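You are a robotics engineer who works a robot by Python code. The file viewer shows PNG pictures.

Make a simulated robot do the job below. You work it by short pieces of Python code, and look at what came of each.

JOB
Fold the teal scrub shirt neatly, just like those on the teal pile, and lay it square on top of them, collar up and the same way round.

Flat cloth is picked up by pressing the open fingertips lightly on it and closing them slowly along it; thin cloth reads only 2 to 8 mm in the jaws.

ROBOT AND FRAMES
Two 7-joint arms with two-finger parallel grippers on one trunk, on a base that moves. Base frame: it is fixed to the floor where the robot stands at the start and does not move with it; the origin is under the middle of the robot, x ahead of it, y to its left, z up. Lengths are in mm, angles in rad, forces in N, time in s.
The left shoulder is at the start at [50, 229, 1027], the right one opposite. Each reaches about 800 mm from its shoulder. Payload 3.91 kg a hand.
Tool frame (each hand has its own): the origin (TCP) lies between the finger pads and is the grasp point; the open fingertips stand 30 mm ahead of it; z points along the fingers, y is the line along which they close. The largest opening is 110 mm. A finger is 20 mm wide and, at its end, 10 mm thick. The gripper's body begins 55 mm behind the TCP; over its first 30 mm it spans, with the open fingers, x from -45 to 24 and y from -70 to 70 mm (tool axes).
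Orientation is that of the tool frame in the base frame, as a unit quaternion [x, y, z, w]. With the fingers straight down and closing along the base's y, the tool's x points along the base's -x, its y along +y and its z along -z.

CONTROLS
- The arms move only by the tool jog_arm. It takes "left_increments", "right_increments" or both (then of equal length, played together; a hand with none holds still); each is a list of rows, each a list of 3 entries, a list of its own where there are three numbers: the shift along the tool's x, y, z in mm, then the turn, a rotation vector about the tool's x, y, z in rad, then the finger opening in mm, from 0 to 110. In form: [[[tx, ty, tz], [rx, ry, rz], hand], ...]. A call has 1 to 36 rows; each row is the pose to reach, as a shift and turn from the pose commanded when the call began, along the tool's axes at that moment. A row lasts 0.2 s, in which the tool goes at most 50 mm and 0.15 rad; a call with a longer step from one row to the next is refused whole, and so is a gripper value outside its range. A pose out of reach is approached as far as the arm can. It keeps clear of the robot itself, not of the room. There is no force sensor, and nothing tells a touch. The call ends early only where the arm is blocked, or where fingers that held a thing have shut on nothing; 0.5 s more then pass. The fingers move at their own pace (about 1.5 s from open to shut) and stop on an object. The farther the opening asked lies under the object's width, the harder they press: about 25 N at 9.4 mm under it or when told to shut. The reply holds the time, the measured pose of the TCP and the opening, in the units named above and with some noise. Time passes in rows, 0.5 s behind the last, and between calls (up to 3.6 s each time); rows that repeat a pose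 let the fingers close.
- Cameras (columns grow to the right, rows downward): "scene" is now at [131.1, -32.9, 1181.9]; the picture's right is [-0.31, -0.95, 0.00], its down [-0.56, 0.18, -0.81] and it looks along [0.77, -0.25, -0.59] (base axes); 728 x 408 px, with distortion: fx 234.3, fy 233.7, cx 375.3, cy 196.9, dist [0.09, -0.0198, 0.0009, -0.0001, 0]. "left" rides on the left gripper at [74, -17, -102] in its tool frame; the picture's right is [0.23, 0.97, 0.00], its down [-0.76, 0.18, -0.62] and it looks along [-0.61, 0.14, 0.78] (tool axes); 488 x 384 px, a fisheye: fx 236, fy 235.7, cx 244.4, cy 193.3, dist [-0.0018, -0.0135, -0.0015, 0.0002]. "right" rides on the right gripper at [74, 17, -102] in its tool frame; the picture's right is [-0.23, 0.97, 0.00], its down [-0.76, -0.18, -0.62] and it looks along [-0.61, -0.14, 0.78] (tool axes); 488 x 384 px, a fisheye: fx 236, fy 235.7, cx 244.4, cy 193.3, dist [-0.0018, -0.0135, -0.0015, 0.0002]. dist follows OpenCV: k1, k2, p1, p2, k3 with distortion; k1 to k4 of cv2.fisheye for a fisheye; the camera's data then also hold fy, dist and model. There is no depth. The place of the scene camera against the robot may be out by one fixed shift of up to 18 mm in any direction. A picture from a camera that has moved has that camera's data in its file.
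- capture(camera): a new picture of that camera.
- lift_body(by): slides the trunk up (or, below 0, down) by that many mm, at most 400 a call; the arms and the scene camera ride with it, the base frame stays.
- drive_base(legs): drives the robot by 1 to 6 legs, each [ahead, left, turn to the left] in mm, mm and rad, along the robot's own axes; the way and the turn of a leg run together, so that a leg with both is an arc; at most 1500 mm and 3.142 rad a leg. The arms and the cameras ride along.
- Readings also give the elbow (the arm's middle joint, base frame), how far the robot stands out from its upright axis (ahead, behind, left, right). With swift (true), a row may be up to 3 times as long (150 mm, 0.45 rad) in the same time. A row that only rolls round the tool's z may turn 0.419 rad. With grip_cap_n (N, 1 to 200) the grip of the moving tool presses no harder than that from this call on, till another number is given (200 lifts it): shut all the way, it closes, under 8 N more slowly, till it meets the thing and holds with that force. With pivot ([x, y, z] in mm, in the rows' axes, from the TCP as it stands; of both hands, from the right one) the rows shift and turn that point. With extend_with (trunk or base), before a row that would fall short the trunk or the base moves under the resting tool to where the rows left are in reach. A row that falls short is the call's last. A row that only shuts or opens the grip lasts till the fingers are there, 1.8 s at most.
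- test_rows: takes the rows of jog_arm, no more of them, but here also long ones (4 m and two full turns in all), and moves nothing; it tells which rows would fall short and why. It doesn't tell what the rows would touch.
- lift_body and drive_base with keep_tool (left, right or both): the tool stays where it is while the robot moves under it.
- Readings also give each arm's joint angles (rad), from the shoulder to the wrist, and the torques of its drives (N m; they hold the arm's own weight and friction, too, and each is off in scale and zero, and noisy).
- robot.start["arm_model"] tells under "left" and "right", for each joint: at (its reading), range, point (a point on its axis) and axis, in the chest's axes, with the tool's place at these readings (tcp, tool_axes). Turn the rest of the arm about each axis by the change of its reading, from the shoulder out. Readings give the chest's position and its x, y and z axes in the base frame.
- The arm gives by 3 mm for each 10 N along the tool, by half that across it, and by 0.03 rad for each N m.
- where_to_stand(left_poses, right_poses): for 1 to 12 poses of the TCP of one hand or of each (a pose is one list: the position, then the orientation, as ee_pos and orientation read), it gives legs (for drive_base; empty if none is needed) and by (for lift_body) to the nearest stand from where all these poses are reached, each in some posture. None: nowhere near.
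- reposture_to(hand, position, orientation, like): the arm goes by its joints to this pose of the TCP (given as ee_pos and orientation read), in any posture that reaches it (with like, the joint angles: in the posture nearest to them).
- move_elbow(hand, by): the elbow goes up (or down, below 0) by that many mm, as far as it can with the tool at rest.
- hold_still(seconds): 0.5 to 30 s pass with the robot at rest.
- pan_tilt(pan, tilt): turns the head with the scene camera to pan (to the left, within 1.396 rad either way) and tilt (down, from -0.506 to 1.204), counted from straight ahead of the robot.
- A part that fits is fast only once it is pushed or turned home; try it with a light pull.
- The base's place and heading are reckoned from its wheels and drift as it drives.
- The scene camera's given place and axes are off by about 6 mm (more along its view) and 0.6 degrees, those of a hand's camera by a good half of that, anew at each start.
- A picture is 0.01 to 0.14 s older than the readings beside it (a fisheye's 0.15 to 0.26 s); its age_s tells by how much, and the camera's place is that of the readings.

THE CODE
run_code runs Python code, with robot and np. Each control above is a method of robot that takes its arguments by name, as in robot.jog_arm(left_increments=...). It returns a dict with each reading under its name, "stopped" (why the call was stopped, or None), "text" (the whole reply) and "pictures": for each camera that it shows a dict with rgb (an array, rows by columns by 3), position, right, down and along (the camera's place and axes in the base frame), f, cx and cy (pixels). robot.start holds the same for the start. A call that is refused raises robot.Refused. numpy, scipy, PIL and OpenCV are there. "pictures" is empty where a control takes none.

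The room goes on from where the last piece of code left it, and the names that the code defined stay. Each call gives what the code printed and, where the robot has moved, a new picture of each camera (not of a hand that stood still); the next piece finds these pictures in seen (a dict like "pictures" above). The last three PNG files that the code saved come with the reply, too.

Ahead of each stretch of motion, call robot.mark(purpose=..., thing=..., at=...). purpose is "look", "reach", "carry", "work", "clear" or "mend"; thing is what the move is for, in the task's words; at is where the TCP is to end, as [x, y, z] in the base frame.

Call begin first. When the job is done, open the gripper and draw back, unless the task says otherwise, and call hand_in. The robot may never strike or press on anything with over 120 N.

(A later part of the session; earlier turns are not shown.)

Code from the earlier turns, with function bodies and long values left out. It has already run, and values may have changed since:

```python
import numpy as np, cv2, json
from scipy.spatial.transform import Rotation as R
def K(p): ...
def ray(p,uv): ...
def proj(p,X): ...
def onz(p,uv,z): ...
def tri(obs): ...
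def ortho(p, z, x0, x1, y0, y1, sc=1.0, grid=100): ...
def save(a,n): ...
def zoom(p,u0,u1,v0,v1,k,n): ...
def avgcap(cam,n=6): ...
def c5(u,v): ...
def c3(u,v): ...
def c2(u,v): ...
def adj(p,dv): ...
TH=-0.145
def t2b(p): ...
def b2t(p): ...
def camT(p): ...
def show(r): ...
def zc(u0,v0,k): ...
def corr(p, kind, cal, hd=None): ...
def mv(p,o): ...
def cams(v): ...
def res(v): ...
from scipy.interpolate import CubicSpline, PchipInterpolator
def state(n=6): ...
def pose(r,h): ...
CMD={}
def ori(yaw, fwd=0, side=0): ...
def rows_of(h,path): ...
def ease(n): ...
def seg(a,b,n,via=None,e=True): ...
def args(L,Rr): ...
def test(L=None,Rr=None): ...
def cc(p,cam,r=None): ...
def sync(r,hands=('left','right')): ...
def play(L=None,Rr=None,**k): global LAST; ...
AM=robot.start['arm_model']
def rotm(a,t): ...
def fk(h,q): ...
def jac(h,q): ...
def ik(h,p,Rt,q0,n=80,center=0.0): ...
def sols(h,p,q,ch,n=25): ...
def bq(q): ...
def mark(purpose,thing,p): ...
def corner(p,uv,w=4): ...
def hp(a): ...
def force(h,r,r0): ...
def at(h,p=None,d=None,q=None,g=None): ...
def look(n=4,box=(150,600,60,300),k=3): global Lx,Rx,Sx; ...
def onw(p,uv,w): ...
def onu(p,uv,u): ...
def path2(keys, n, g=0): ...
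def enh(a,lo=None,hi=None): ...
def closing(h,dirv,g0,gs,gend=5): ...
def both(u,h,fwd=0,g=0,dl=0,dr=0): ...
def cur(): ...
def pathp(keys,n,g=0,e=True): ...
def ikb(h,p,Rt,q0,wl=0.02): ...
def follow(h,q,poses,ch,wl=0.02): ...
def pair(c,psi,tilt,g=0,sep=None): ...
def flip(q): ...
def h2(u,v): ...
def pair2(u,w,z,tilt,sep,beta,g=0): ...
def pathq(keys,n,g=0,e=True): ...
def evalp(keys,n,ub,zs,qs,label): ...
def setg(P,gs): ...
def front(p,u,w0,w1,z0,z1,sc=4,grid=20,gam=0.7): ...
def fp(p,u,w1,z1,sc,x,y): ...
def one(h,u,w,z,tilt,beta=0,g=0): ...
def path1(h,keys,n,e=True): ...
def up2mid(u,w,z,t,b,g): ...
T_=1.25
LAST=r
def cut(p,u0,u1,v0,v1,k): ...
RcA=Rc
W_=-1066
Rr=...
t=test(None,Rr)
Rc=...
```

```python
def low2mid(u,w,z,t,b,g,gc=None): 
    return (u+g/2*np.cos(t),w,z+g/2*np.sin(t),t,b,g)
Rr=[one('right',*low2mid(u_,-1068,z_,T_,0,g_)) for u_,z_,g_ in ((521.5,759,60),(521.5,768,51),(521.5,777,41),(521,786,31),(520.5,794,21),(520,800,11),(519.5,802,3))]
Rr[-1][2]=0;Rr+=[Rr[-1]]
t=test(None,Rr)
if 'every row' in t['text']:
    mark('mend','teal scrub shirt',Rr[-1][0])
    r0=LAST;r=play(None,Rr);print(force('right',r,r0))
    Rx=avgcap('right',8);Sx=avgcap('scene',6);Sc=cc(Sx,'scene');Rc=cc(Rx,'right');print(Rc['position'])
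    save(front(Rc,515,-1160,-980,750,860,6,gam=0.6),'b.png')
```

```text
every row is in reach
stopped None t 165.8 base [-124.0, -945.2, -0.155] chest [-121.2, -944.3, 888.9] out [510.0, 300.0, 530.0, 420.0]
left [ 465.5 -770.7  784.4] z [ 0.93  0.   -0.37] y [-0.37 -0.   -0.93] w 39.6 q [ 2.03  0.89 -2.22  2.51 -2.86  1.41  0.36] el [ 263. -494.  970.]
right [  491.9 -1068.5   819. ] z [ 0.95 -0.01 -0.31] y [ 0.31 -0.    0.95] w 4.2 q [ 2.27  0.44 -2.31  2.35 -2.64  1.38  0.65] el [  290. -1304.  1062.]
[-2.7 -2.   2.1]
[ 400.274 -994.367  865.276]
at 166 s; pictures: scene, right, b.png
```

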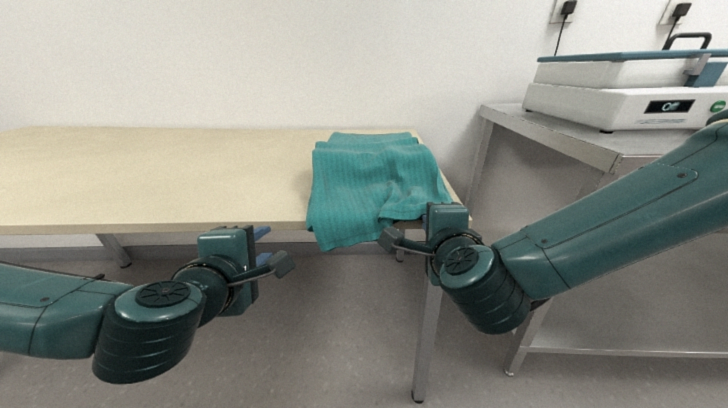

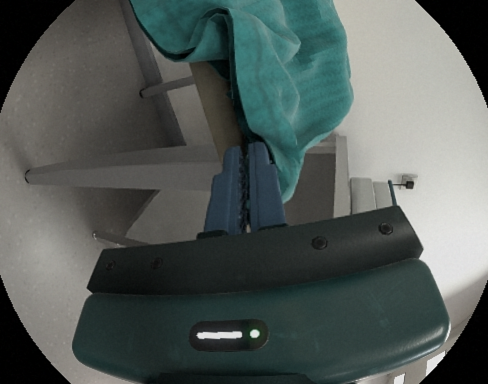

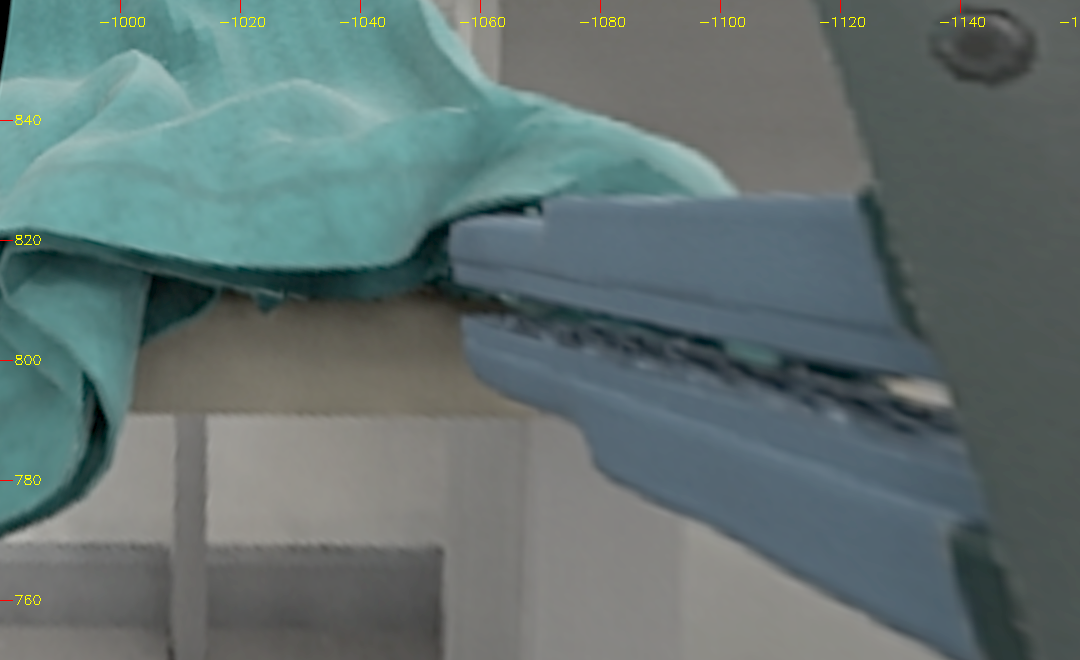

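```python
def oneR(h,u,w,z,tilt,beta,g,roll):
    s,dz,yw=(1,0,np.pi/2) if h=='left' else (-1,7.3,-np.pi/2)
    q=ori(yw,tilt)*R.from_euler('y',beta)*R.from_euler('z',roll);tip=np.array([u,w,z+dz]);return [tip-q.apply([0,0,30]),q,g]
def pathR(h,keys,n,e=True):
    Kk=np.array(keys,float);d=np.r_[0,np.cumsum(np.linalg.norm(np.diff(Kk*[1,1,1,330,330,0.5,330],axis=0),axis=1))];d/=d[-1]
    f=PchipInterpolator(d,Kk);return [oneR(h,*f(t)) for t in (ease(n) if e else np.arange(1,n+1)/n)]
k0=(520,-1068,803.4,1.25,0,0,0)
for rl,tl in((-np.pi,0.8),(-2.6,0.9),(-1.57,1.0)):
    keys=[k0,(516,-1095,812,1.22,0,0,-0.3),(528,-1145,850,1.15,0,0,-0.9),(570,-1150,960,1.0,0,0,rl*0.6),(610,-1080,1100,tl,0,0,rl)]
    Rr=pathR('right',keys,34)
    try: t=test(None,Rr)
    except Exception as ex: print(ex)
```

```text
right hand would fall short: row 25, 26, 27, 28, 29, 30, 31, 32, 33, 34 (row 25: joint 7 at its end (1 is at the shoulder); short by 4.0 mm and 0.035 rad; another posture of the arm reaches the last pose; with extend_with the robot looks for a place from which the rows are in reach)
right hand would fall short: row 30, 31, 32, 33, 34 (row 30: joint 7 at its end (1 is at the shoulder); short by 9.0 mm and 0.052 rad; another posture of the arm reaches the last pose; with extend_with the robot looks for a place from which the rows are in reach)
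every row is in reach
at 166 s; pictures: scene
```

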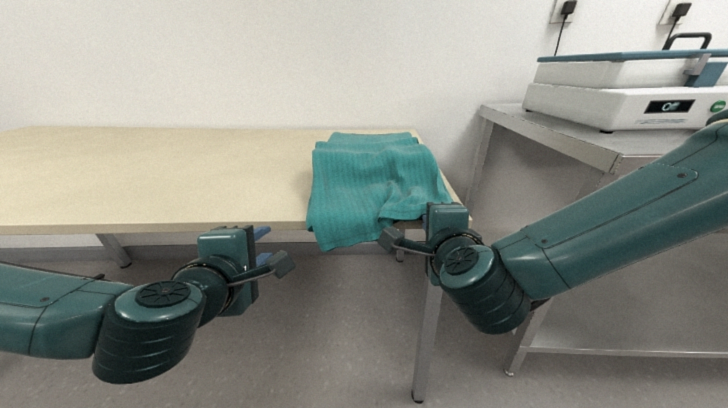

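```python
keys=[k0,(516,-1095,812,1.22,0,0,-0.3),(528,-1140,850,1.15,0,0,-0.8),(570,-1140,960,1.05,0,0,-1.3),(600,-1080,1100,1.0,0,0,-1.57)]
Rr=pathR('right',keys,22)
t=test(None,Rr)
if 'every row' in t['text']:
    mark('mend','teal scrub shirt',Rr[-1][0])
    r=play(None,Rr)
    Sx=avgcap('scene',6);zoom(Sx,200,600,0,330,3,'c.png')
```

```text
every row is in reach
stopped None t 170.7 base [-124.0, -945.2, -0.155] chest [-121.2, -944.4, 888.5] out [590.0, 300.0, 530.0, 410.0]
left [ 465.6 -770.8  784.4] z [ 0.93  0.   -0.37] y [-0.37 -0.   -0.93] w 39.6 q [ 2.03  0.89 -2.22  2.51 -2.86  1.41  0.36] el [ 262. -495.  970.]
right [  574.1 -1081.1  1122.8] z [ 0.84 -0.01 -0.54] y [ 0.01  1.   -0.  ] w 4.2 q [ 2.57  0.42 -1.93  1.38 -1.51  1.21 -2.19] el [  226. -1294.  1129.]
at 171 s; pictures: scene, right, c.png
```

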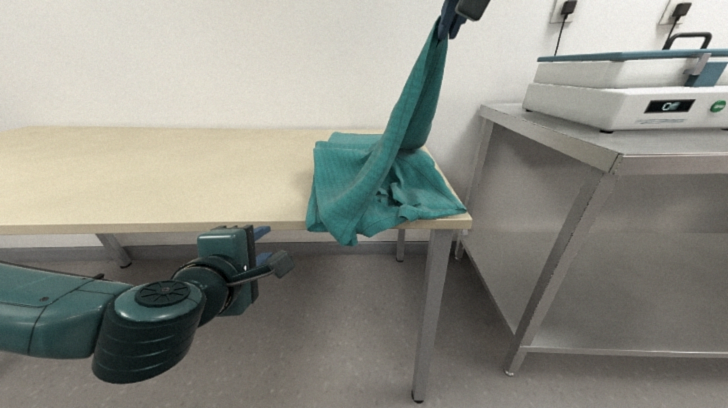

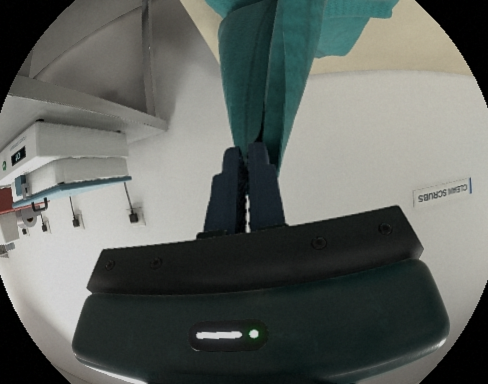

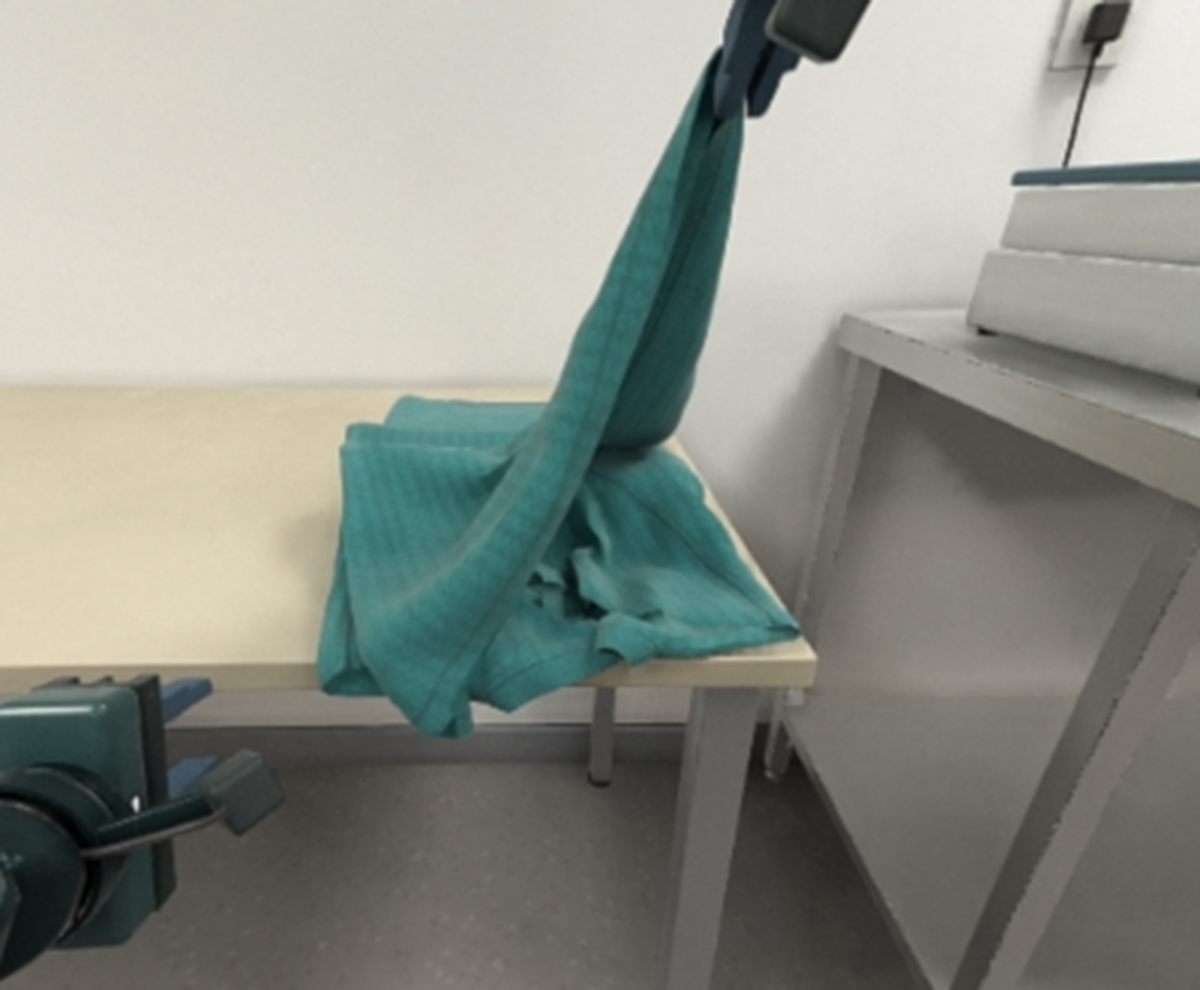

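```python
mark('mend','teal scrub shirt',CMD['right'][0]+[0,0,290])
r=robot.lift_body(by=290);LAST=r;sync(r);show(r)
Sx=avgcap('scene',8);Lx=avgcap('left',6);Rx=avgcap('right',6);zoom(Sx,250,600,0,408,3,'c.png')
```

```text
stopped None t 175.4 base [-124.0, -945.2, -0.155] chest [-121.1, -944.4, 1178.9] out [590.0, 300.0, 530.0, 410.0]
left [ 466.2 -770.3 1073.2] z [ 0.93  0.   -0.37] y [-0.37 -0.   -0.93] w 39.6 q [ 2.03  0.89 -2.22  2.51 -2.86  1.41  0.36] el [ 263. -494. 1260.]
right [  574.1 -1080.9  1412.1] z [ 0.84 -0.01 -0.54] y [0.01 1.   0.  ] w 4.2 q [ 2.58  0.42 -1.95  1.39 -1.5   1.2  -2.19] el [  224. -1293.  1421.]
at 177 s; pictures: scene, right, left, c.png
```

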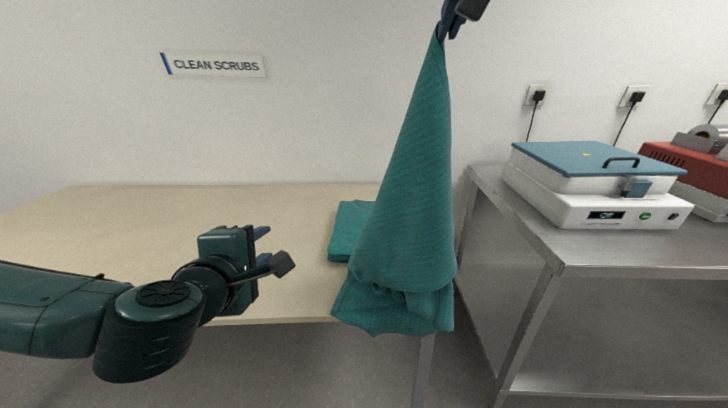

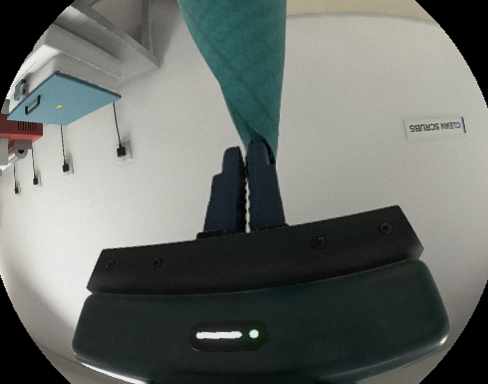

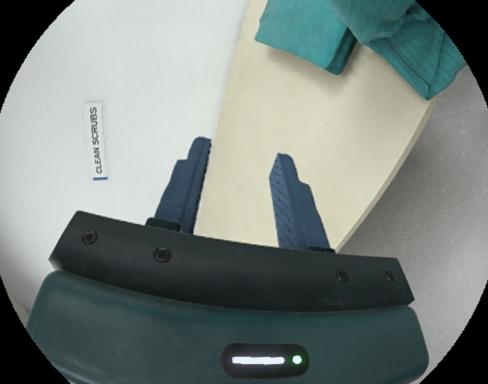

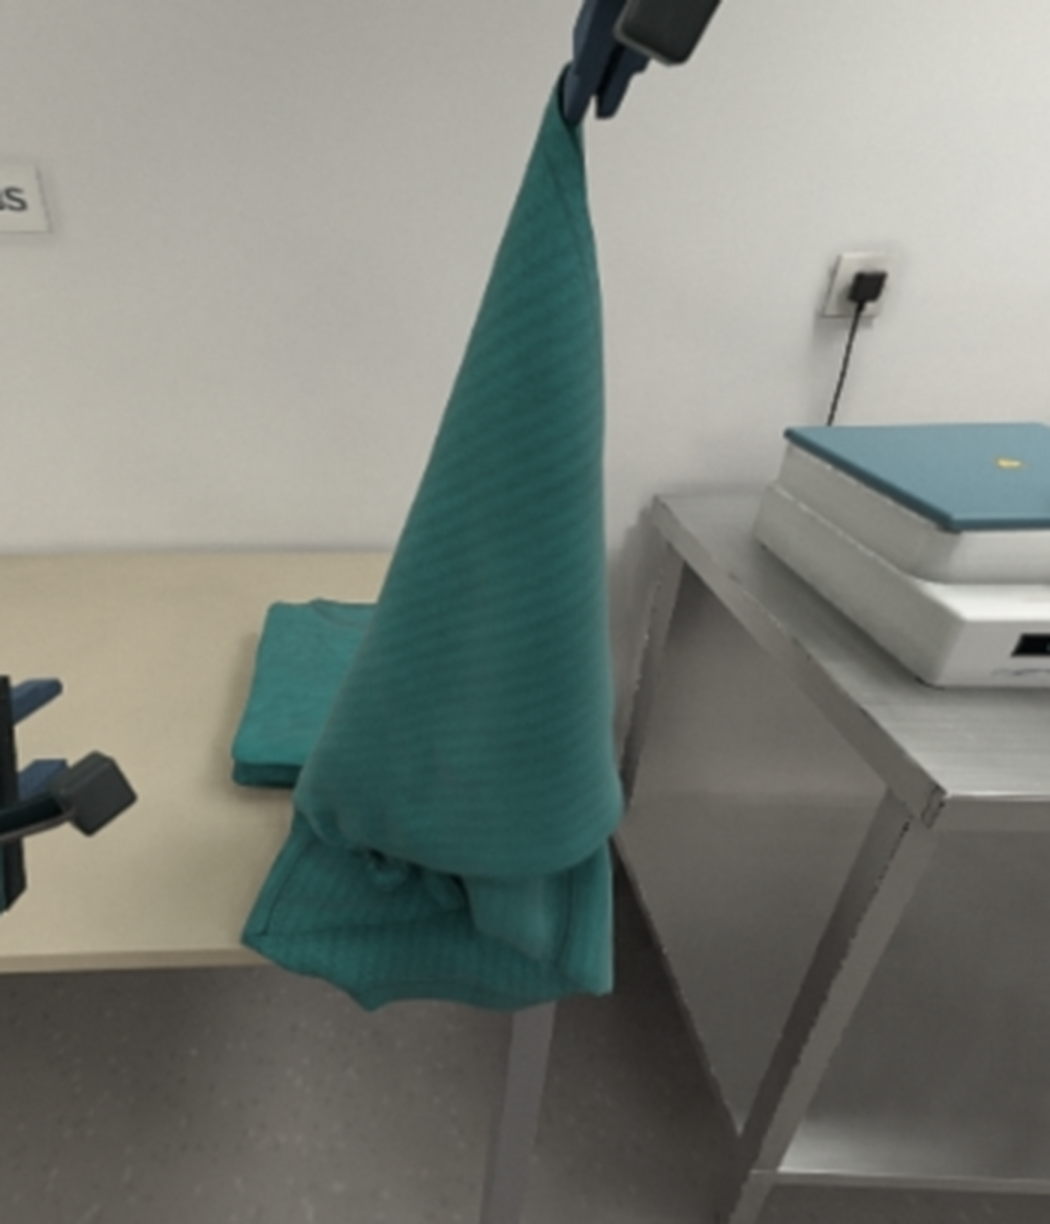

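```python
keys=[(600,-1080,1390,1.0,0,0,-1.57),(575,-1050,1455,1.0,0,0,-0.8),(550,-1010,1500,1.0,0,0,0)]
Rr=pathR('right',keys,16)
t=test(None,Rr)
if 'every row' in t['text']:
    mark('mend','teal scrub shirt',Rr[-1][0])
    r=play(None,Rr)
    Sx=avgcap('scene',8);zoom(Sx,250,600,0,408,3,'c.png')
```

```text
every row is in reach
stopped None t 180.9 base [-124.0, -945.2, -0.155] chest [-121.1, -944.5, 1179.1] out [540.0, 300.0, 530.0, 320.0]
left [ 466.3 -770.5 1074.3] z [ 0.93  0.   -0.37] y [-0.37 -0.   -0.93] w 39.6 q [ 2.03  0.89 -2.22  2.51 -2.86  1.41  0.36] el [ 262. -494. 1260.]
right [  523.7 -1009.6  1524.1] z [ 0.84  0.   -0.54] y [0.54 0.   0.84] w 4.6 q [ 2.7   0.11 -1.88  0.91 -1.28  1.41 -0.82] el [  203. -1198.  1456.]
at 182 s; pictures: scene, right, c.png
```

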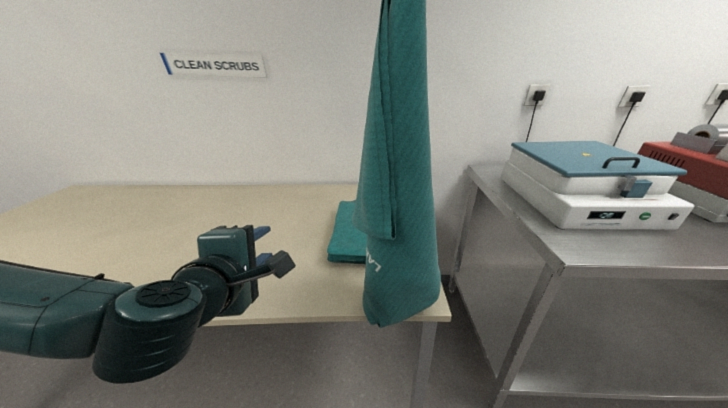

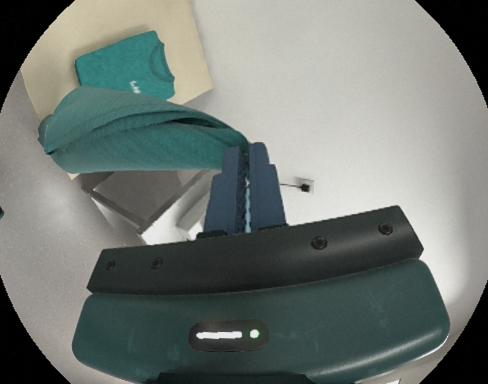

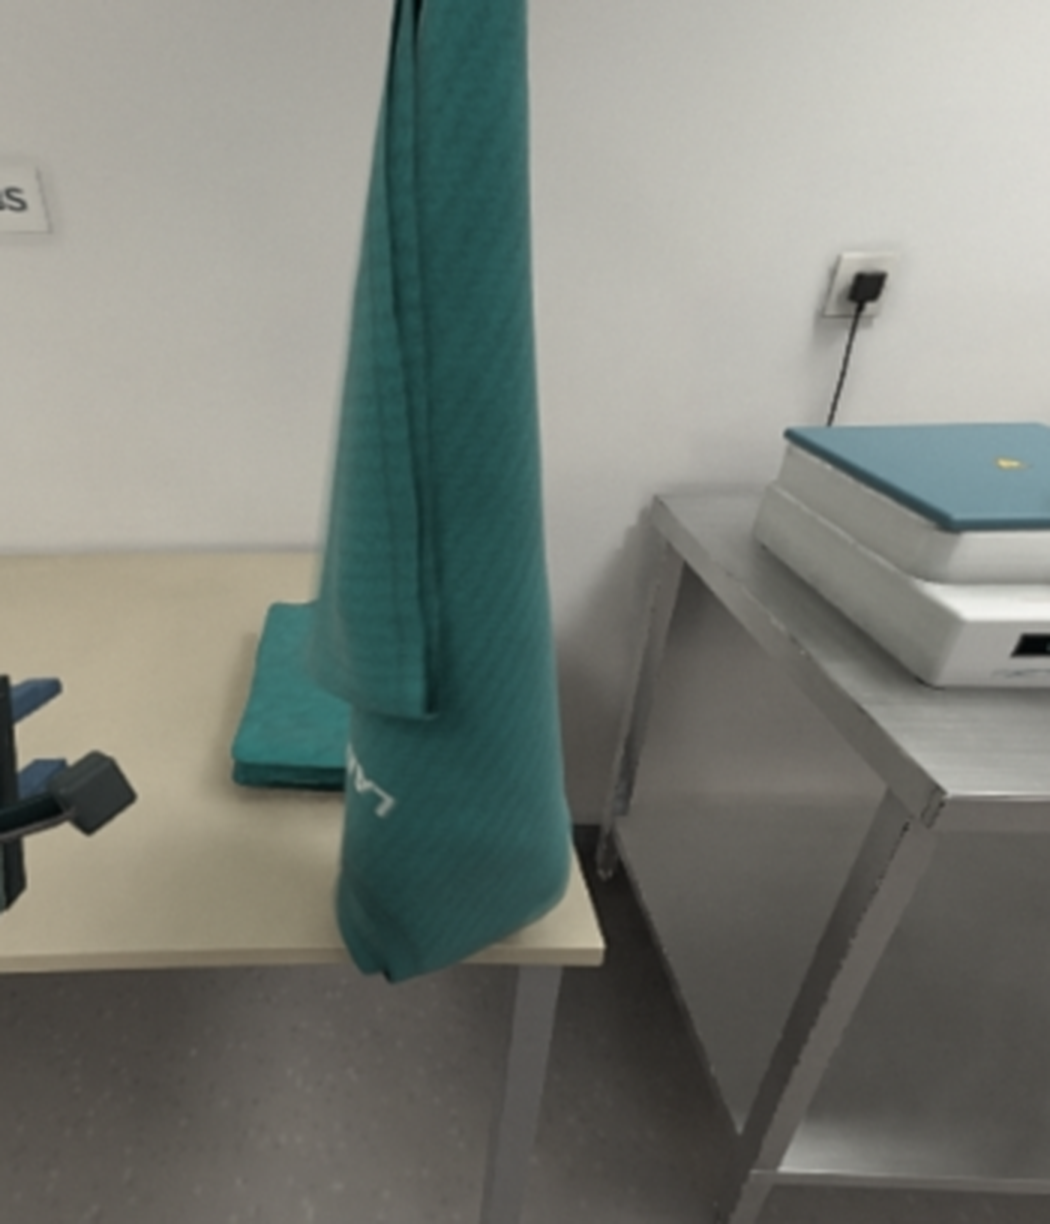

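```python
Rx=avgcap('right',10);Rc=cc(Rx,'right');Sc=cc(Sx,'scene');print(Rc['position'],Sc['position'])
save(cut(Rx,20,280,60,200,5),'b.png');save(cut(Sx,340,450,180,340,6),'c.png')
tipR=CMD['right'][0]+CMD['right'][1].apply([0,0,30]);print(tipR)
d_=ray(Sc,np.array([394.5,238.]))[0]
for s_ in (420,440,460,480,500,520):
    X=Sc['position']+d_*s_;print(X.round(),round(np.linalg.norm(X-tipR)),proj(Rc,X[None])[0].round(1))
```

```text
[ 445.691 -936.554 1591.669] [ 152.276 -966.141 1355.859]
[  550.  -1010.   1507.3]
[  475. -1003.  1090.] 424 [ 46.7 159. ]
[  491. -1004.  1077.] 434 [ 52.1 154.7]
[  506. -1006.  1064.] 445 [ 57.3 150.8]
[  521. -1008.  1052.] 457 [ 62.3 147.1]
[  537. -1010.  1039.] 468 [ 67.1 143.7]
[  552. -1011.  1026.] 481 [ 71.6 140.4]
at 183 s; pictures: b.png, c.png
```

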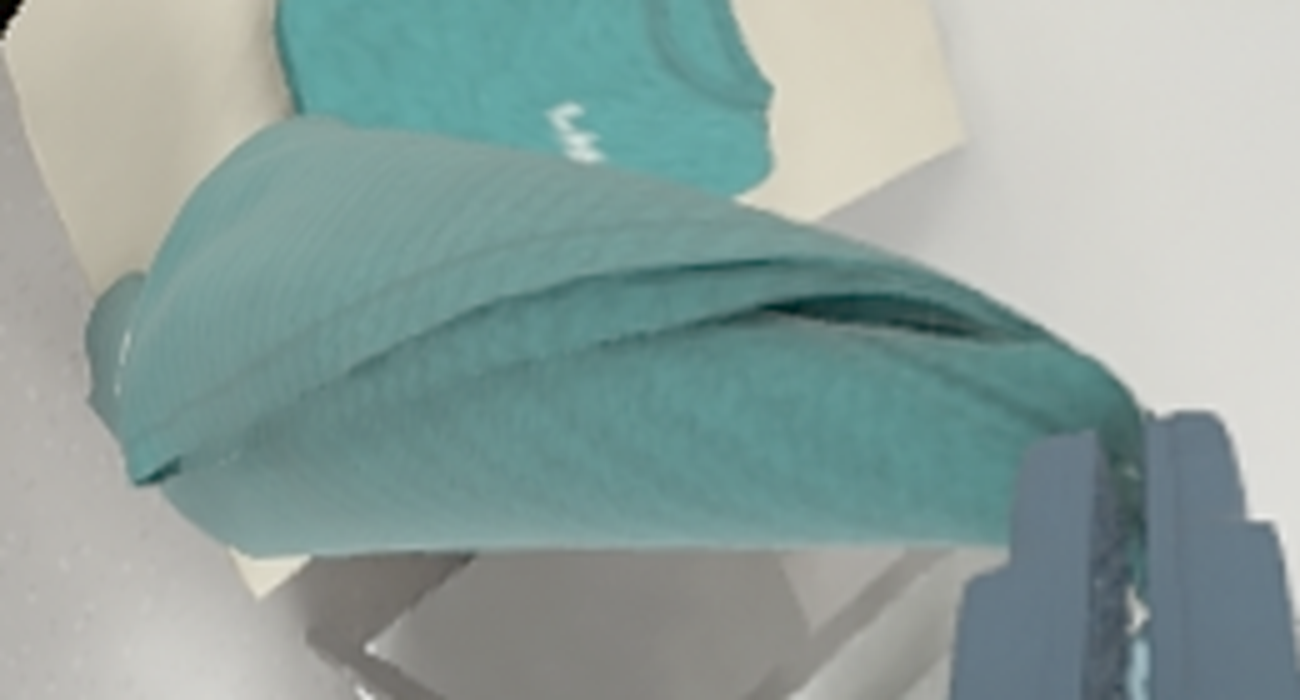

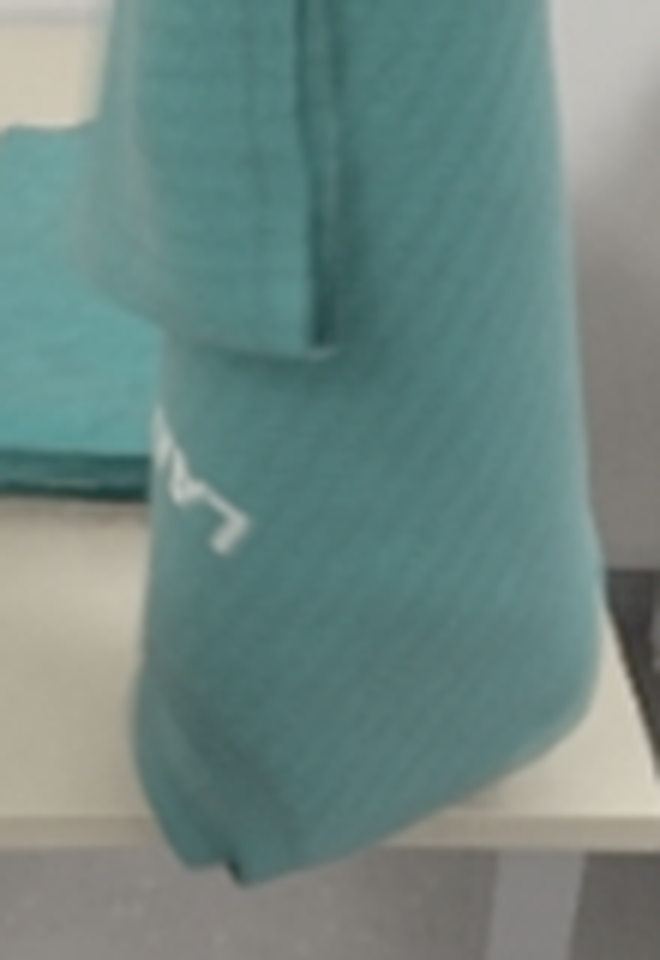

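```python
def base_t(r=None):
    b=(r or LAST)['robot x, y, heading'];p=b2t([b[0],b[1],0]);return p[0],p[1],b[2]-TH
def leg_to(u,w,psi=0.0,r=None):
    b=(r or LAST)['robot x, y, heading'];dth=(TH+psi)-b[2]
    d=R.from_euler('z',-(b[2]+dth/2)).apply(t2b([u,w,0])-np.array([b[0],b[1],0]))
    k=1 if abs(dth)<1e-3 else (dth/2)/np.sin(dth/2)
    return [float(d[0]*k),float(d[1]*k),float(dth)]
print(base_t())
lg=leg_to(-135,-380,0.0);print(lg)
mark('mend','teal scrub shirt',[375,-437,1524])
r=robot.drive_base(legs=[lg]);LAST=r;sync(r);show(r);print(base_t())
Sx=avgcap('scene',8);Rx=avgcap('right',8);zoom(Sx,250,600,0,408,3,'c.png');save(cut(Rx,0,280,40,220,4),'b.png')
```

```text
(np.float64(13.87551223421262), np.float64(-953.1980435146928), -0.010000000000000009)
[-151.74026182044975, 572.4488892951981, 0.010000000000000009]
stopped None t 188.4 base [-191.3, -354.5, -0.16] chest [-185.7, -350.7, 1179.2] out [540.0, 300.0, 530.0, 320.0]
left [ 317.  -193.3 1074.3] z [ 0.93 -0.   -0.37] y [-0.37 -0.   -0.93] w 39.6 q [ 2.03  0.89 -2.22  2.51 -2.86  1.41  0.36] el [ 114.   83. 1260.]
right [ 374.6 -433.2 1523.8] z [ 0.84  0.   -0.54] y [0.54 0.   0.84] w 4.5 q [ 2.69  0.11 -1.88  0.92 -1.28  1.4  -0.82] el [  53. -622. 1456.]
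(np.float64(-138.06991346100753), np.float64(-378.4212454353876), -0.015000000000000013)
at 190 s; pictures: scene, right, left, c.png, b.png
```

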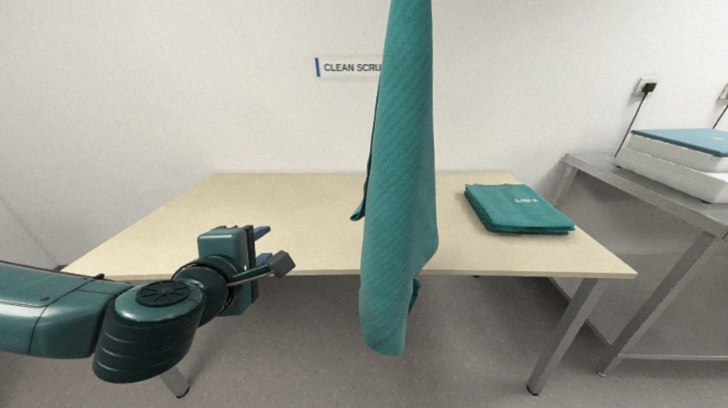

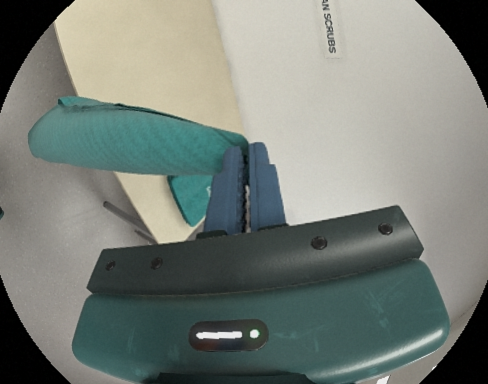

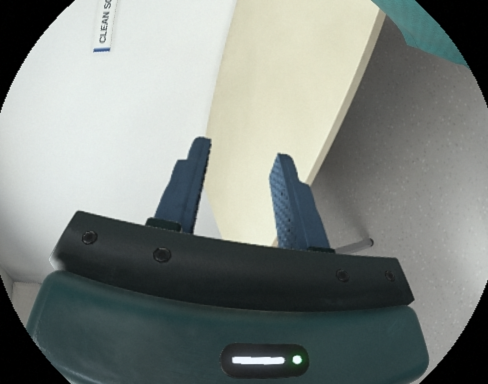

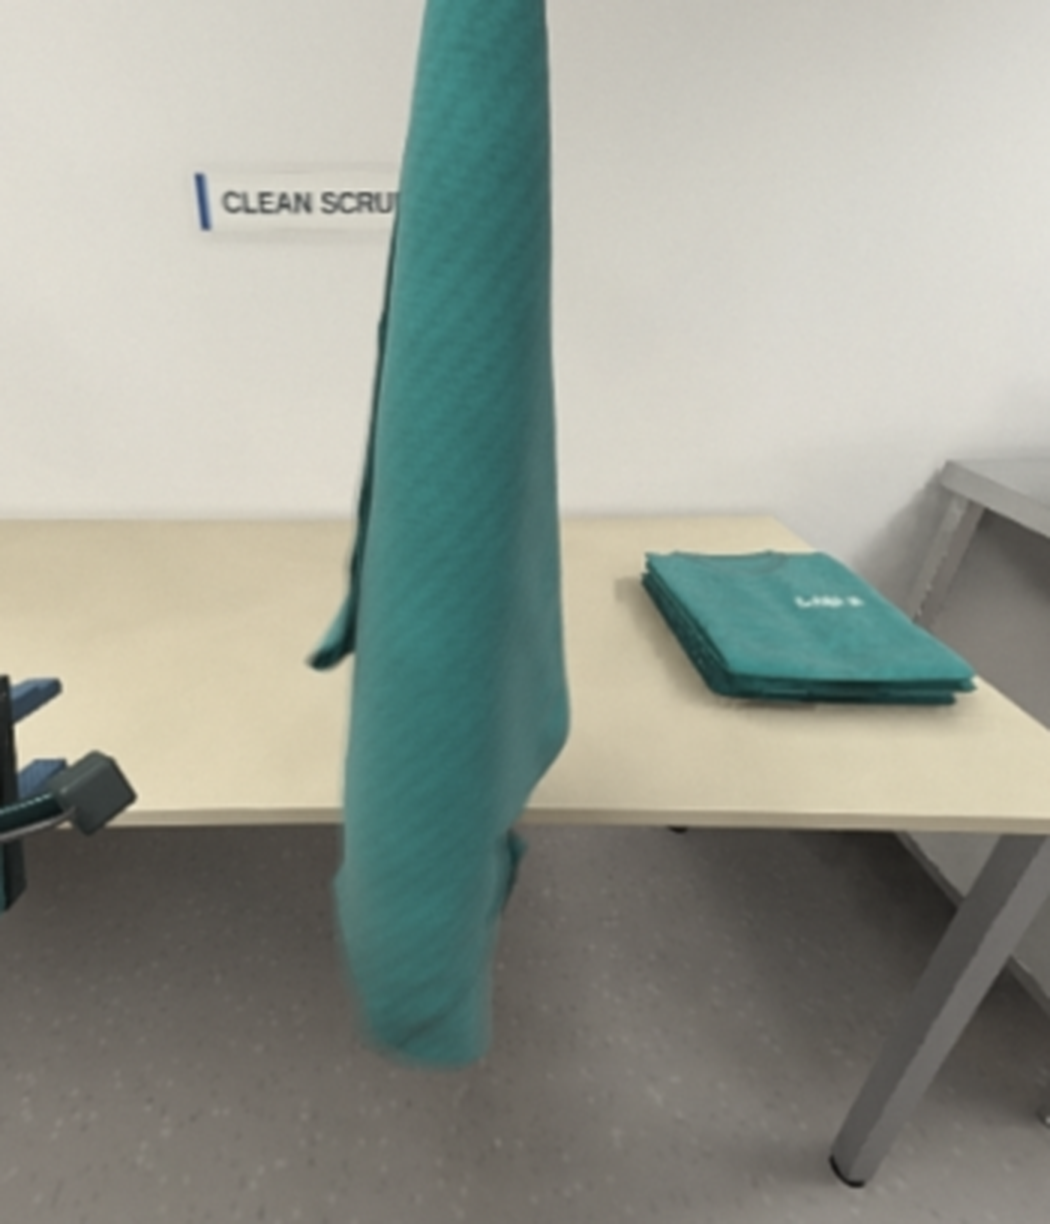

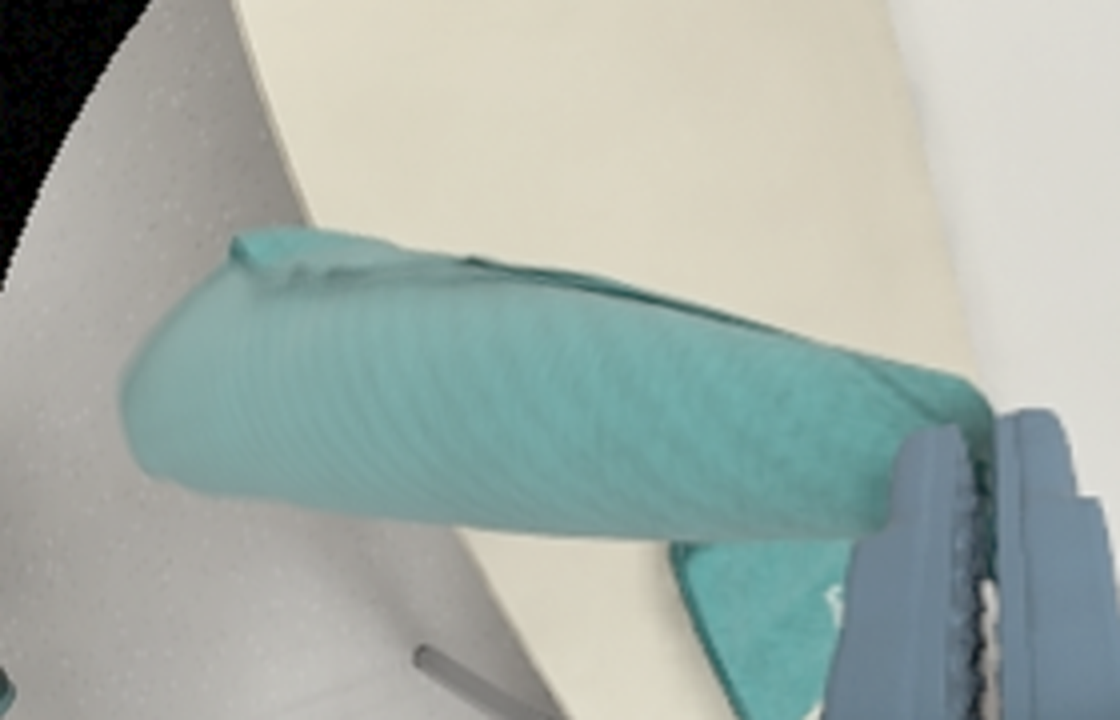

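```python
Sp=Sx;Sx=avgcap('scene',10);Rx=avgcap('right',10);Lx=avgcap('left',6)
Sc=cc(Sx,'scene');Rc=cc(Rx,'right');Lc=cc(Lx,'left')
save(np.hstack([cut(Sp,330,400,130,250,8),cut(Sx,330,400,130,250,8)]),'c.png');save(cut(Rx,30,170,75,145,9),'b.png')
tipR=CMD['right'][0]+CMD['right'][1].apply([0,0,30]);print(tipR,Sc['position'],Rc['position'])
d_=ray(Sc,np.array([352.5,220.]))[0]
for s_ in (460,480,500,520,540,560):
    X=Sc['position']+d_*s_;print(X.round(),round(np.linalg.norm(X-tipR)),proj(Rc,X[None])[0].round(1))
```

```text
[ 399.868 -433.21  1507.585] [   2.592 -388.572 1355.859] [ 296.793 -359.813 1590.969]
[ 378. -349. 1092.] 424 [ 50.7 110.6]
[ 394. -347. 1081.] 435 [ 56.3 106.2]
[ 410. -345. 1070.] 447 [ 61.6 102.2]
[ 426. -343. 1058.] 459 [66.7 98.4]
[ 443. -342. 1047.] 472 [71.5 94.8]
[ 459. -340. 1035.] 485 [76.1 91.6]
at 196 s; pictures: c.png, b.png
```

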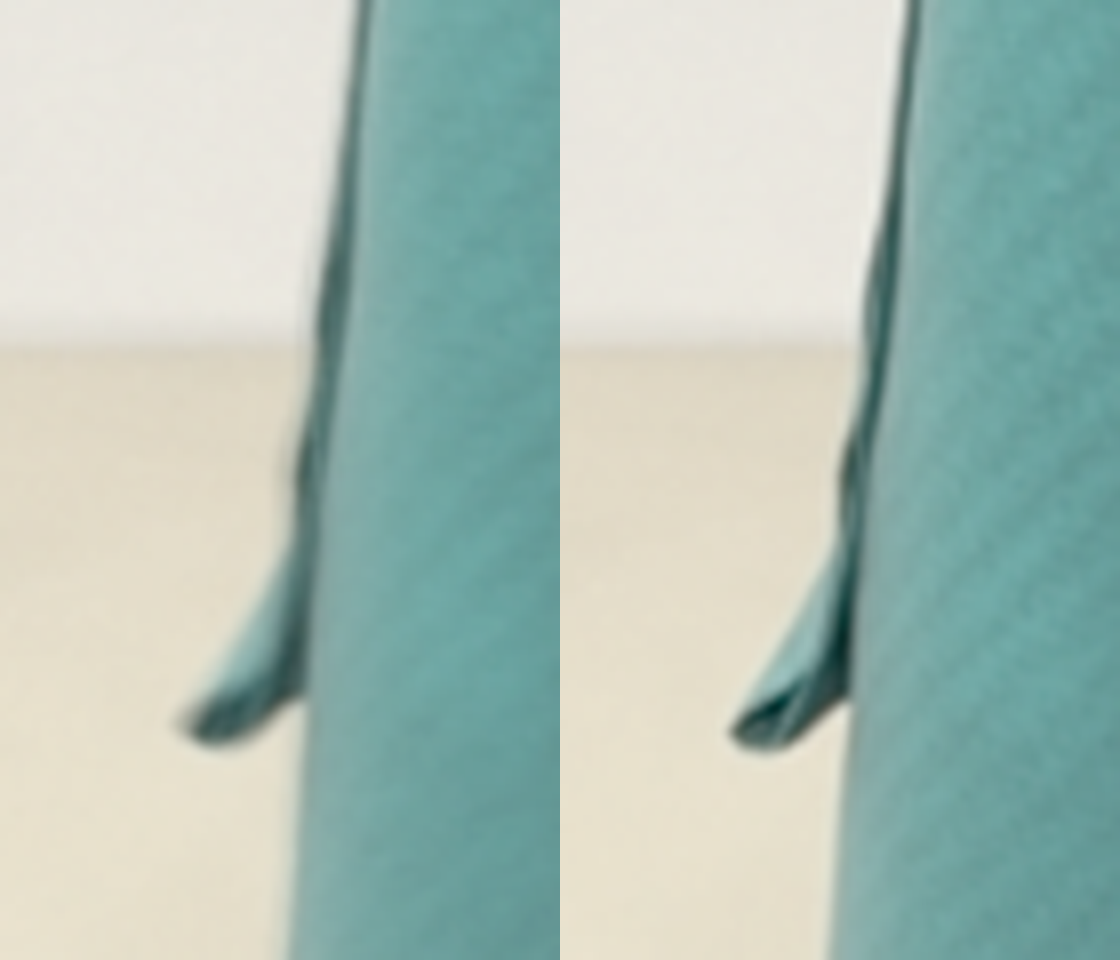

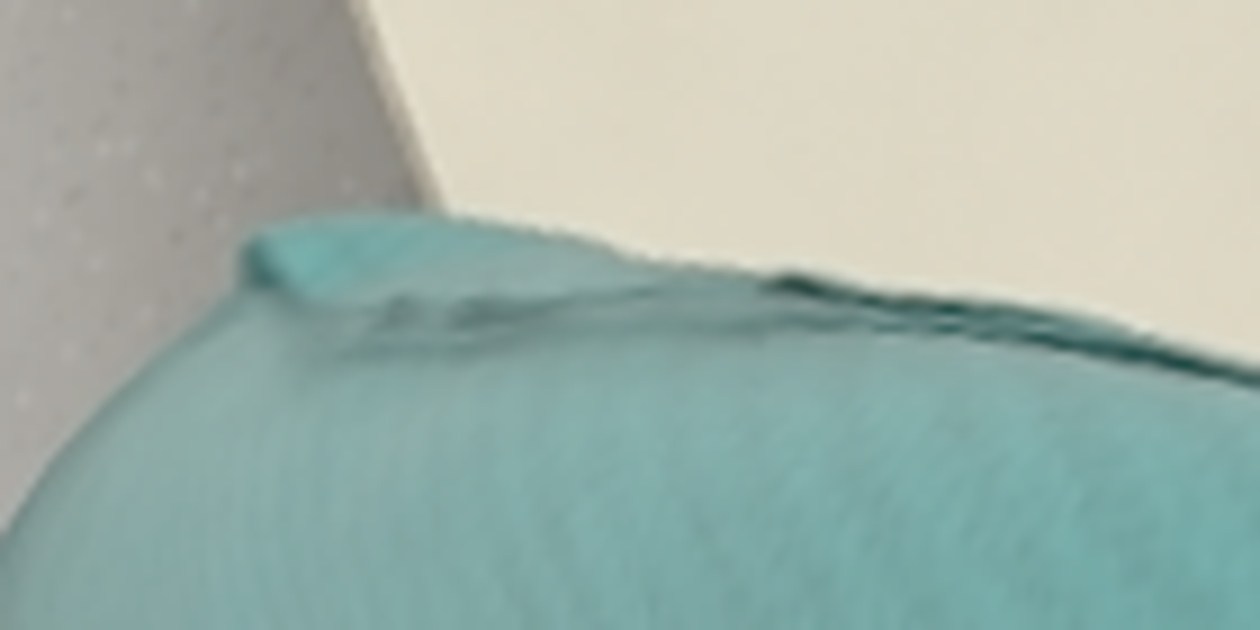

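```python
def oneY(h,u,w,z,tilt,yaw,g,roll):
    dz,yw=(0,np.pi/2) if h=='left' else (7.3,-np.pi/2)
    q=R.from_euler('z',yaw)*ori(yw,tilt)*R.from_euler('z',roll);tip=np.array([u,w,z+dz]);return [tip-q.apply([0,0,30]),q,g]
def pathY(h,keys,n,e=True):
    Kk=np.array(keys,float);d=np.r_[0,np.cumsum(np.linalg.norm(np.diff(Kk*[1,1,1,330,330,0.5,330],axis=0),axis=1))+1e-6)];d/=d[-1]
    f=PchipInterpolator(d,Kk);return [oneY(h,*f(t)) for t in (ease(n) if e else np.arange(1,n+1)/n)]
def tipof(h):
    c=CMD[h];return c[0]+c[1].apply([0,0,30])-[0,0,0 if h=='left' else 7.3]
def keyof(h):
    c=CMD[h];zt=c[1].apply([0,0,1]);tl=np.arccos(-zt[2]);yw=np.arctan2(zt[1],zt[0])
    q0=oneY(h,0,0,0,tl,yw,0,0)[1];rl=(q0.inv()*c[1]).as_rotvec()[2]
    return (*tipof(h),tl,yw,c[2],rl)
CMD['left'][2]=40;CMD['right'][2]=0
kl=keyof('left');print(np.round(kl,2),np.round(keyof('right'),2))
for tl,yw,rl in((1.45,-0.45,-0.75),(1.3,-0.45,-0.75),(1.45,-0.3,-0.75)):
    zt=oneY('left',0,0,0,tl,yw,0,rl)[1].apply([0,0,1]);G=np.array([418,-358,1088.])
    pre=G-zt*80
    L=pathY('left',[kl,(*pre,tl,yw,50,rl)],12)
    L2=pathY('left',[(*pre,tl,yw,50,rl),(*G,tl,yw,50,rl)],4)
    print(pre.round());t=test(L+L2,None)
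```

```text
Traceback (most recent call last):
  File "code103", line 5
    Kk=np.array(keys,float);d=np.r_[0,np.cumsum(np.linalg.norm(np.diff(Kk*[1,1,1,330,330,0.5,330],axis=0),axis=1))+1e-6)];d/=d[-1]
                                                                                                                       ^
SyntaxError: closing parenthesis ')' does not match opening parenthesis '['
at 196 s; pictures: none, as the robot has not moved
```

```python
def oneY(h,u,w,z,tilt,yaw,g,roll):
    dz,yw=(0,np.pi/2) if h=='left' else (7.3,-np.pi/2)
    q=R.from_euler('z',yaw)*ori(yw,tilt)*R.from_euler('z',roll);tip=np.array([u,w,z+dz]);return [tip-q.apply([0,0,30]),q,g]
def pathY(h,keys,n,e=True):
    Kk=np.array(keys,float);d=np.r_[0,np.cumsum(np.linalg.norm(np.diff(Kk*[1,1,1,330,330,0.5,330],axis=0),axis=1)+1e-6)];d/=d[-1]
    f=PchipInterpolator(d,Kk);return [oneY(h,*f(t)) for t in (ease(n) if e else np.arange(1,n+1)/n)]
def tipof(h):
    c=CMD[h];return c[0]+c[1].apply([0,0,30])-[0,0,0 if h=='left' else 7.3]
def keyof(h):
    c=CMD[h];zt=c[1].apply([0,0,1]);tl=np.arccos(-zt[2]);yw=np.arctan2(zt[1],zt[0])
    q0=oneY(h,0,0,0,tl,yw,0,0)[1];rl=(q0.inv()*c[1]).as_rotvec()[2]
    return (*tipof(h),tl,yw,c[2],rl)
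CMD['left'][2]=40;CMD['right'][2]=0
kl=keyof('left');print(np.round(kl,2),np.round(keyof('right'),2))
for tl,yw,rl in((1.45,-0.45,-0.75),(1.3,-0.45,-0.75),(1.45,-0.3,-0.75)):
    zt=oneY('left',0,0,0,tl,yw,0,rl)[1].apply([0,0,1]);G=np.array([418,-358,1088.])
    pre=G-zt*80
    L=pathY('left',[kl,(*pre,tl,yw,50,rl)],12)
    L2=pathY('left',[(*pre,tl,yw,50,rl),(*G,tl,yw,50,rl)],4)
    print(pre.round());t=test(L+L2,None)
```

```text
[ 344.89 -193.42 1063.34    1.2    -0.     40.     -0.  ] [ 399.87 -433.21 1500.29    1.      0.      0.     -0.  ]
[ 346. -323. 1098.]
left hand would fall short: row 3, 4, 5, 6, 7, 8, 9, 10, 11, 12, 13, 14, 15, 16 (row 3: joint 3, 4, 5 at its end (1 is at the shoulder); short by 9.0 mm and 0.07 rad; another posture of the arm reaches the last pose; with extend_with the robot looks for a place from which the rows are in reach)
[ 349. -324. 1109.]
left hand would fall short: row 5, 6, 7, 8, 9, 10, 11, 13, 14, 15, 16 (row 5: joint 4, 5 at its end (1 is at the shoulder); short by 7.0 mm and 0.052 rad; another posture of the arm reaches the last pose; with extend_with the robot looks for a place from which the rows are in reach)
[ 342. -335. 1098.]
left hand would fall short: row 5, 6, 7, 8, 9, 10, 11, 12, 13, 14, 15, 16 (row 5: joint 3, 4, 5 at its end (1 is at the shoulder); short by 12.0 mm and 0.087 rad; another posture of the arm reaches the last pose; with extend_with the robot looks for a place from which the rows are in reach)
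at 196 s; pictures: scene
```

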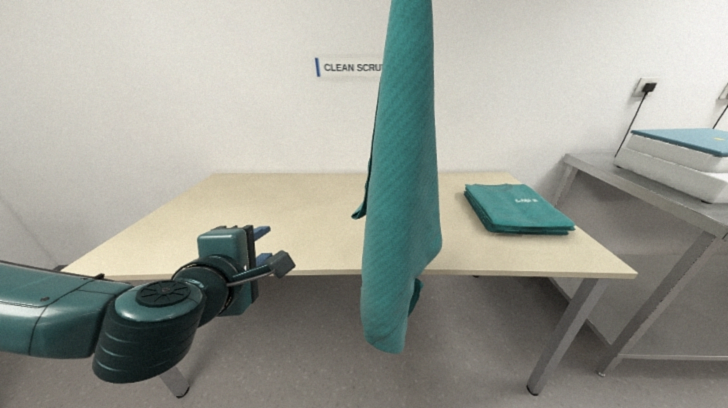

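```python
ub_,wb_,ps_=base_t();ch=np.array([ub_+2,wb_,1179.]);q0=np.array(LAST['left_joint angles'])
for dz in (0,70,130):
  for tl in (1.0,1.2,1.4):
    for yw in (-0.2,-0.5,-0.8):
        zt=oneY('left',0,0,0,tl,yw,0,-0.75)[1].apply([0,0,1]);G=np.array([418,-358,1088.+dz]);pre=G-zt*80
        P=pathY('left',[kl,(*pre,tl,yw,50,-0.75),(*G,tl,yw,50,-0.75)],10,False)
        q,w1,m1,Q=follow('left',q0,P,ch)
        rg=np.array(AM['left']['range']);mg=np.minimum(Q[-3:,:7]-rg[:,0],rg[:,1]-Q[-3:,:7]).min(0)
        print(dz,tl,yw,'err',round(w1),'mg',round(mg.min(),2),mg.argmin()+1,q.round(1).tolist())
```

```text
0 1.0 -0.2 err 0 mg 0.3 4 [2.0, 0.4, -1.9, 2.0, -2.4, 1.2, 0.8]
0 1.0 -0.5 err 0 mg 0.28 4 [1.8, 0.6, -1.7, 2.0, -2.3, 0.9, 0.4]
0 1.0 -0.8 err 0 mg 0.4 4 [1.7, 0.7, -1.7, 1.9, -2.0, 0.6, -0.2]
0 1.2 -0.2 err 0 mg 0.18 4 [2.1, 0.4, -2.1, 2.1, -2.7, 1.2, 1.2]
0 1.2 -0.5 err 0 mg 0.15 4 [1.3, 0.7, -1.3, 2.1, -2.7, 1.0, 0.3]
0 1.2 -0.8 err 0 mg 0.3 4 [1.3, 0.8, -1.3, 2.0, -2.3, 0.6, -0.2]
0 1.4 -0.2 err 0 mg 0.0 5 [2.2, 0.1, -2.4, 2.1, -2.9, 1.3, 1.6]
0 1.4 -0.5 err 12 mg 0.0 5 [0.4, 0.1, -0.4, 2.1, -2.9, 1.1, -0.8]
0 1.4 -0.8 err 6 mg 0.26 4 [0.6, 0.4, -0.4, 2.0, -2.4, 0.9, -0.9]
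70 1.0 -0.2 err 0 mg 0.39 4 [2.1, 0.5, -1.8, 1.9, -2.2, 1.2, 0.7]
70 1.0 -0.5 err 0 mg 0.37 4 [1.9, 0.6, -1.7, 2.0, -2.1, 0.9, 0.3]
70 1.0 -0.8 err 0 mg 0.48 4 [1.9, 0.7, -1.7, 1.9, -1.8, 0.7, -0.3]
70 1.2 -0.2 err 0 mg 0.23 4 [2.1, 0.4, -1.9, 2.0, -2.5, 1.2, 0.9]
70 1.2 -0.5 err 0 mg 0.2 4 [1.8, 0.7, -1.6, 2.1, -2.5, 0.9, 0.4]
70 1.2 -0.8 err 0 mg 0.34 4 [1.7, 0.8, -1.6, 2.0, -2.1, 0.6, -0.1]
70 1.4 -0.2 err 0 mg 0.12 5 [2.2, 0.3, -2.2, 2.1, -2.7, 1.2, 1.3]
70 1.4 -0.5 err 1 mg 0.04 5 [1.1, 0.6, -0.9, 2.1, -2.8, 1.1, 0.0]
70 1.4 -0.8 err 0 mg 0.26 4 [1.1, 0.7, -0.9, 2.0, -2.3, 0.7, -0.3]
130 1.0 -0.2 err 0 mg 0.51 4 [2.1, 0.5, -1.7, 1.9, -2.0, 1.2, 0.5]
130 1.0 -0.5 err 0 mg 0.48 4 [2.1, 0.6, -1.6, 1.9, -1.9, 1.0, 0.2]
130 1.0 -0.8 err 0 mg 0.59 4 [2.0, 0.7, -1.6, 1.8, -1.6, 0.8, -0.4]
130 1.2 -0.2 err 0 mg 0.31 4 [2.2, 0.5, -1.8, 2.0, -2.3, 1.2, 0.8]
130 1.2 -0.5 err 0 mg 0.29 4 [2.0, 0.7, -1.6, 2.0, -2.3, 0.9, 0.4]
130 1.2 -0.8 err 0 mg 0.42 4 [1.9, 0.8, -1.6, 1.9, -1.9, 0.6, -0.2]
130 1.4 -0.2 err 0 mg 0.18 4 [2.3, 0.4, -2.0, 2.1, -2.6, 1.2, 1.1]
130 1.4 -0.5 err 0 mg 0.15 4 [1.6, 0.7, -1.3, 2.1, -2.6, 1.0, 0.3]
130 1.4 -0.8 err 0 mg 0.3 4 [1.6, 0.8, -1.3, 2.0, -2.3, 0.6, -0.0]
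at 196 s; pictures: none, as the robot has not moved
```

```python
tl,yw,rl=1.12,-0.3,-0.7
zt=oneY('left',0,0,0,tl,yw,0,rl)[1].apply([0,0,1]);G=np.array([418,-356,1082.]);pre=G-zt*70+[0,6,0]
L=pathY('left',[kl,(360,-260,1092,1.1,-0.15,46,-0.35),(*pre,tl,yw,50,rl)],11)
t=test(L,None)
if 'every row' in t['text']:
    mark('mend','teal scrub shirt',L[-1][0])
    r=play(L,None)
    Sx=avgcap('scene',8);Lx=avgcap('left',8);Rx=avgcap('right',4);Sc=cc(Sx,'scene');Lc=cc(Lx,'left');Rc=cc(Rx,'right')
    save(cut(Lx,130,380,30,240,4),'a.png');save(cut(Sx,270,430,130,290,6),'c.png');save(cut(Rx,0,170,50,170,7),'b.png')
```

```text
every row is in reach
stopped None t 198.9 base [-191.3, -354.4, -0.16] chest [-185.7, -351.0, 1179.7] out [540.0, 300.0, 460.0, 320.0]
left [ 332.5 -323.8 1125.4] z [ 0.86 -0.26 -0.44] y [-0.51 -0.52 -0.69] w 49.6 q [ 1.95  0.64 -1.83  2.32 -2.52  1.26  0.8 ] el [ 166.   20. 1271.]
right [ 374.8 -433.7 1523.6] z [ 0.84  0.   -0.54] y [0.54 0.   0.84] w 4.5 q [ 2.69  0.12 -1.88  0.92 -1.28  1.4  -0.82] el [  54. -623. 1457.]
at 199 s; pictures: scene, left, a.png, c.png, b.png
```

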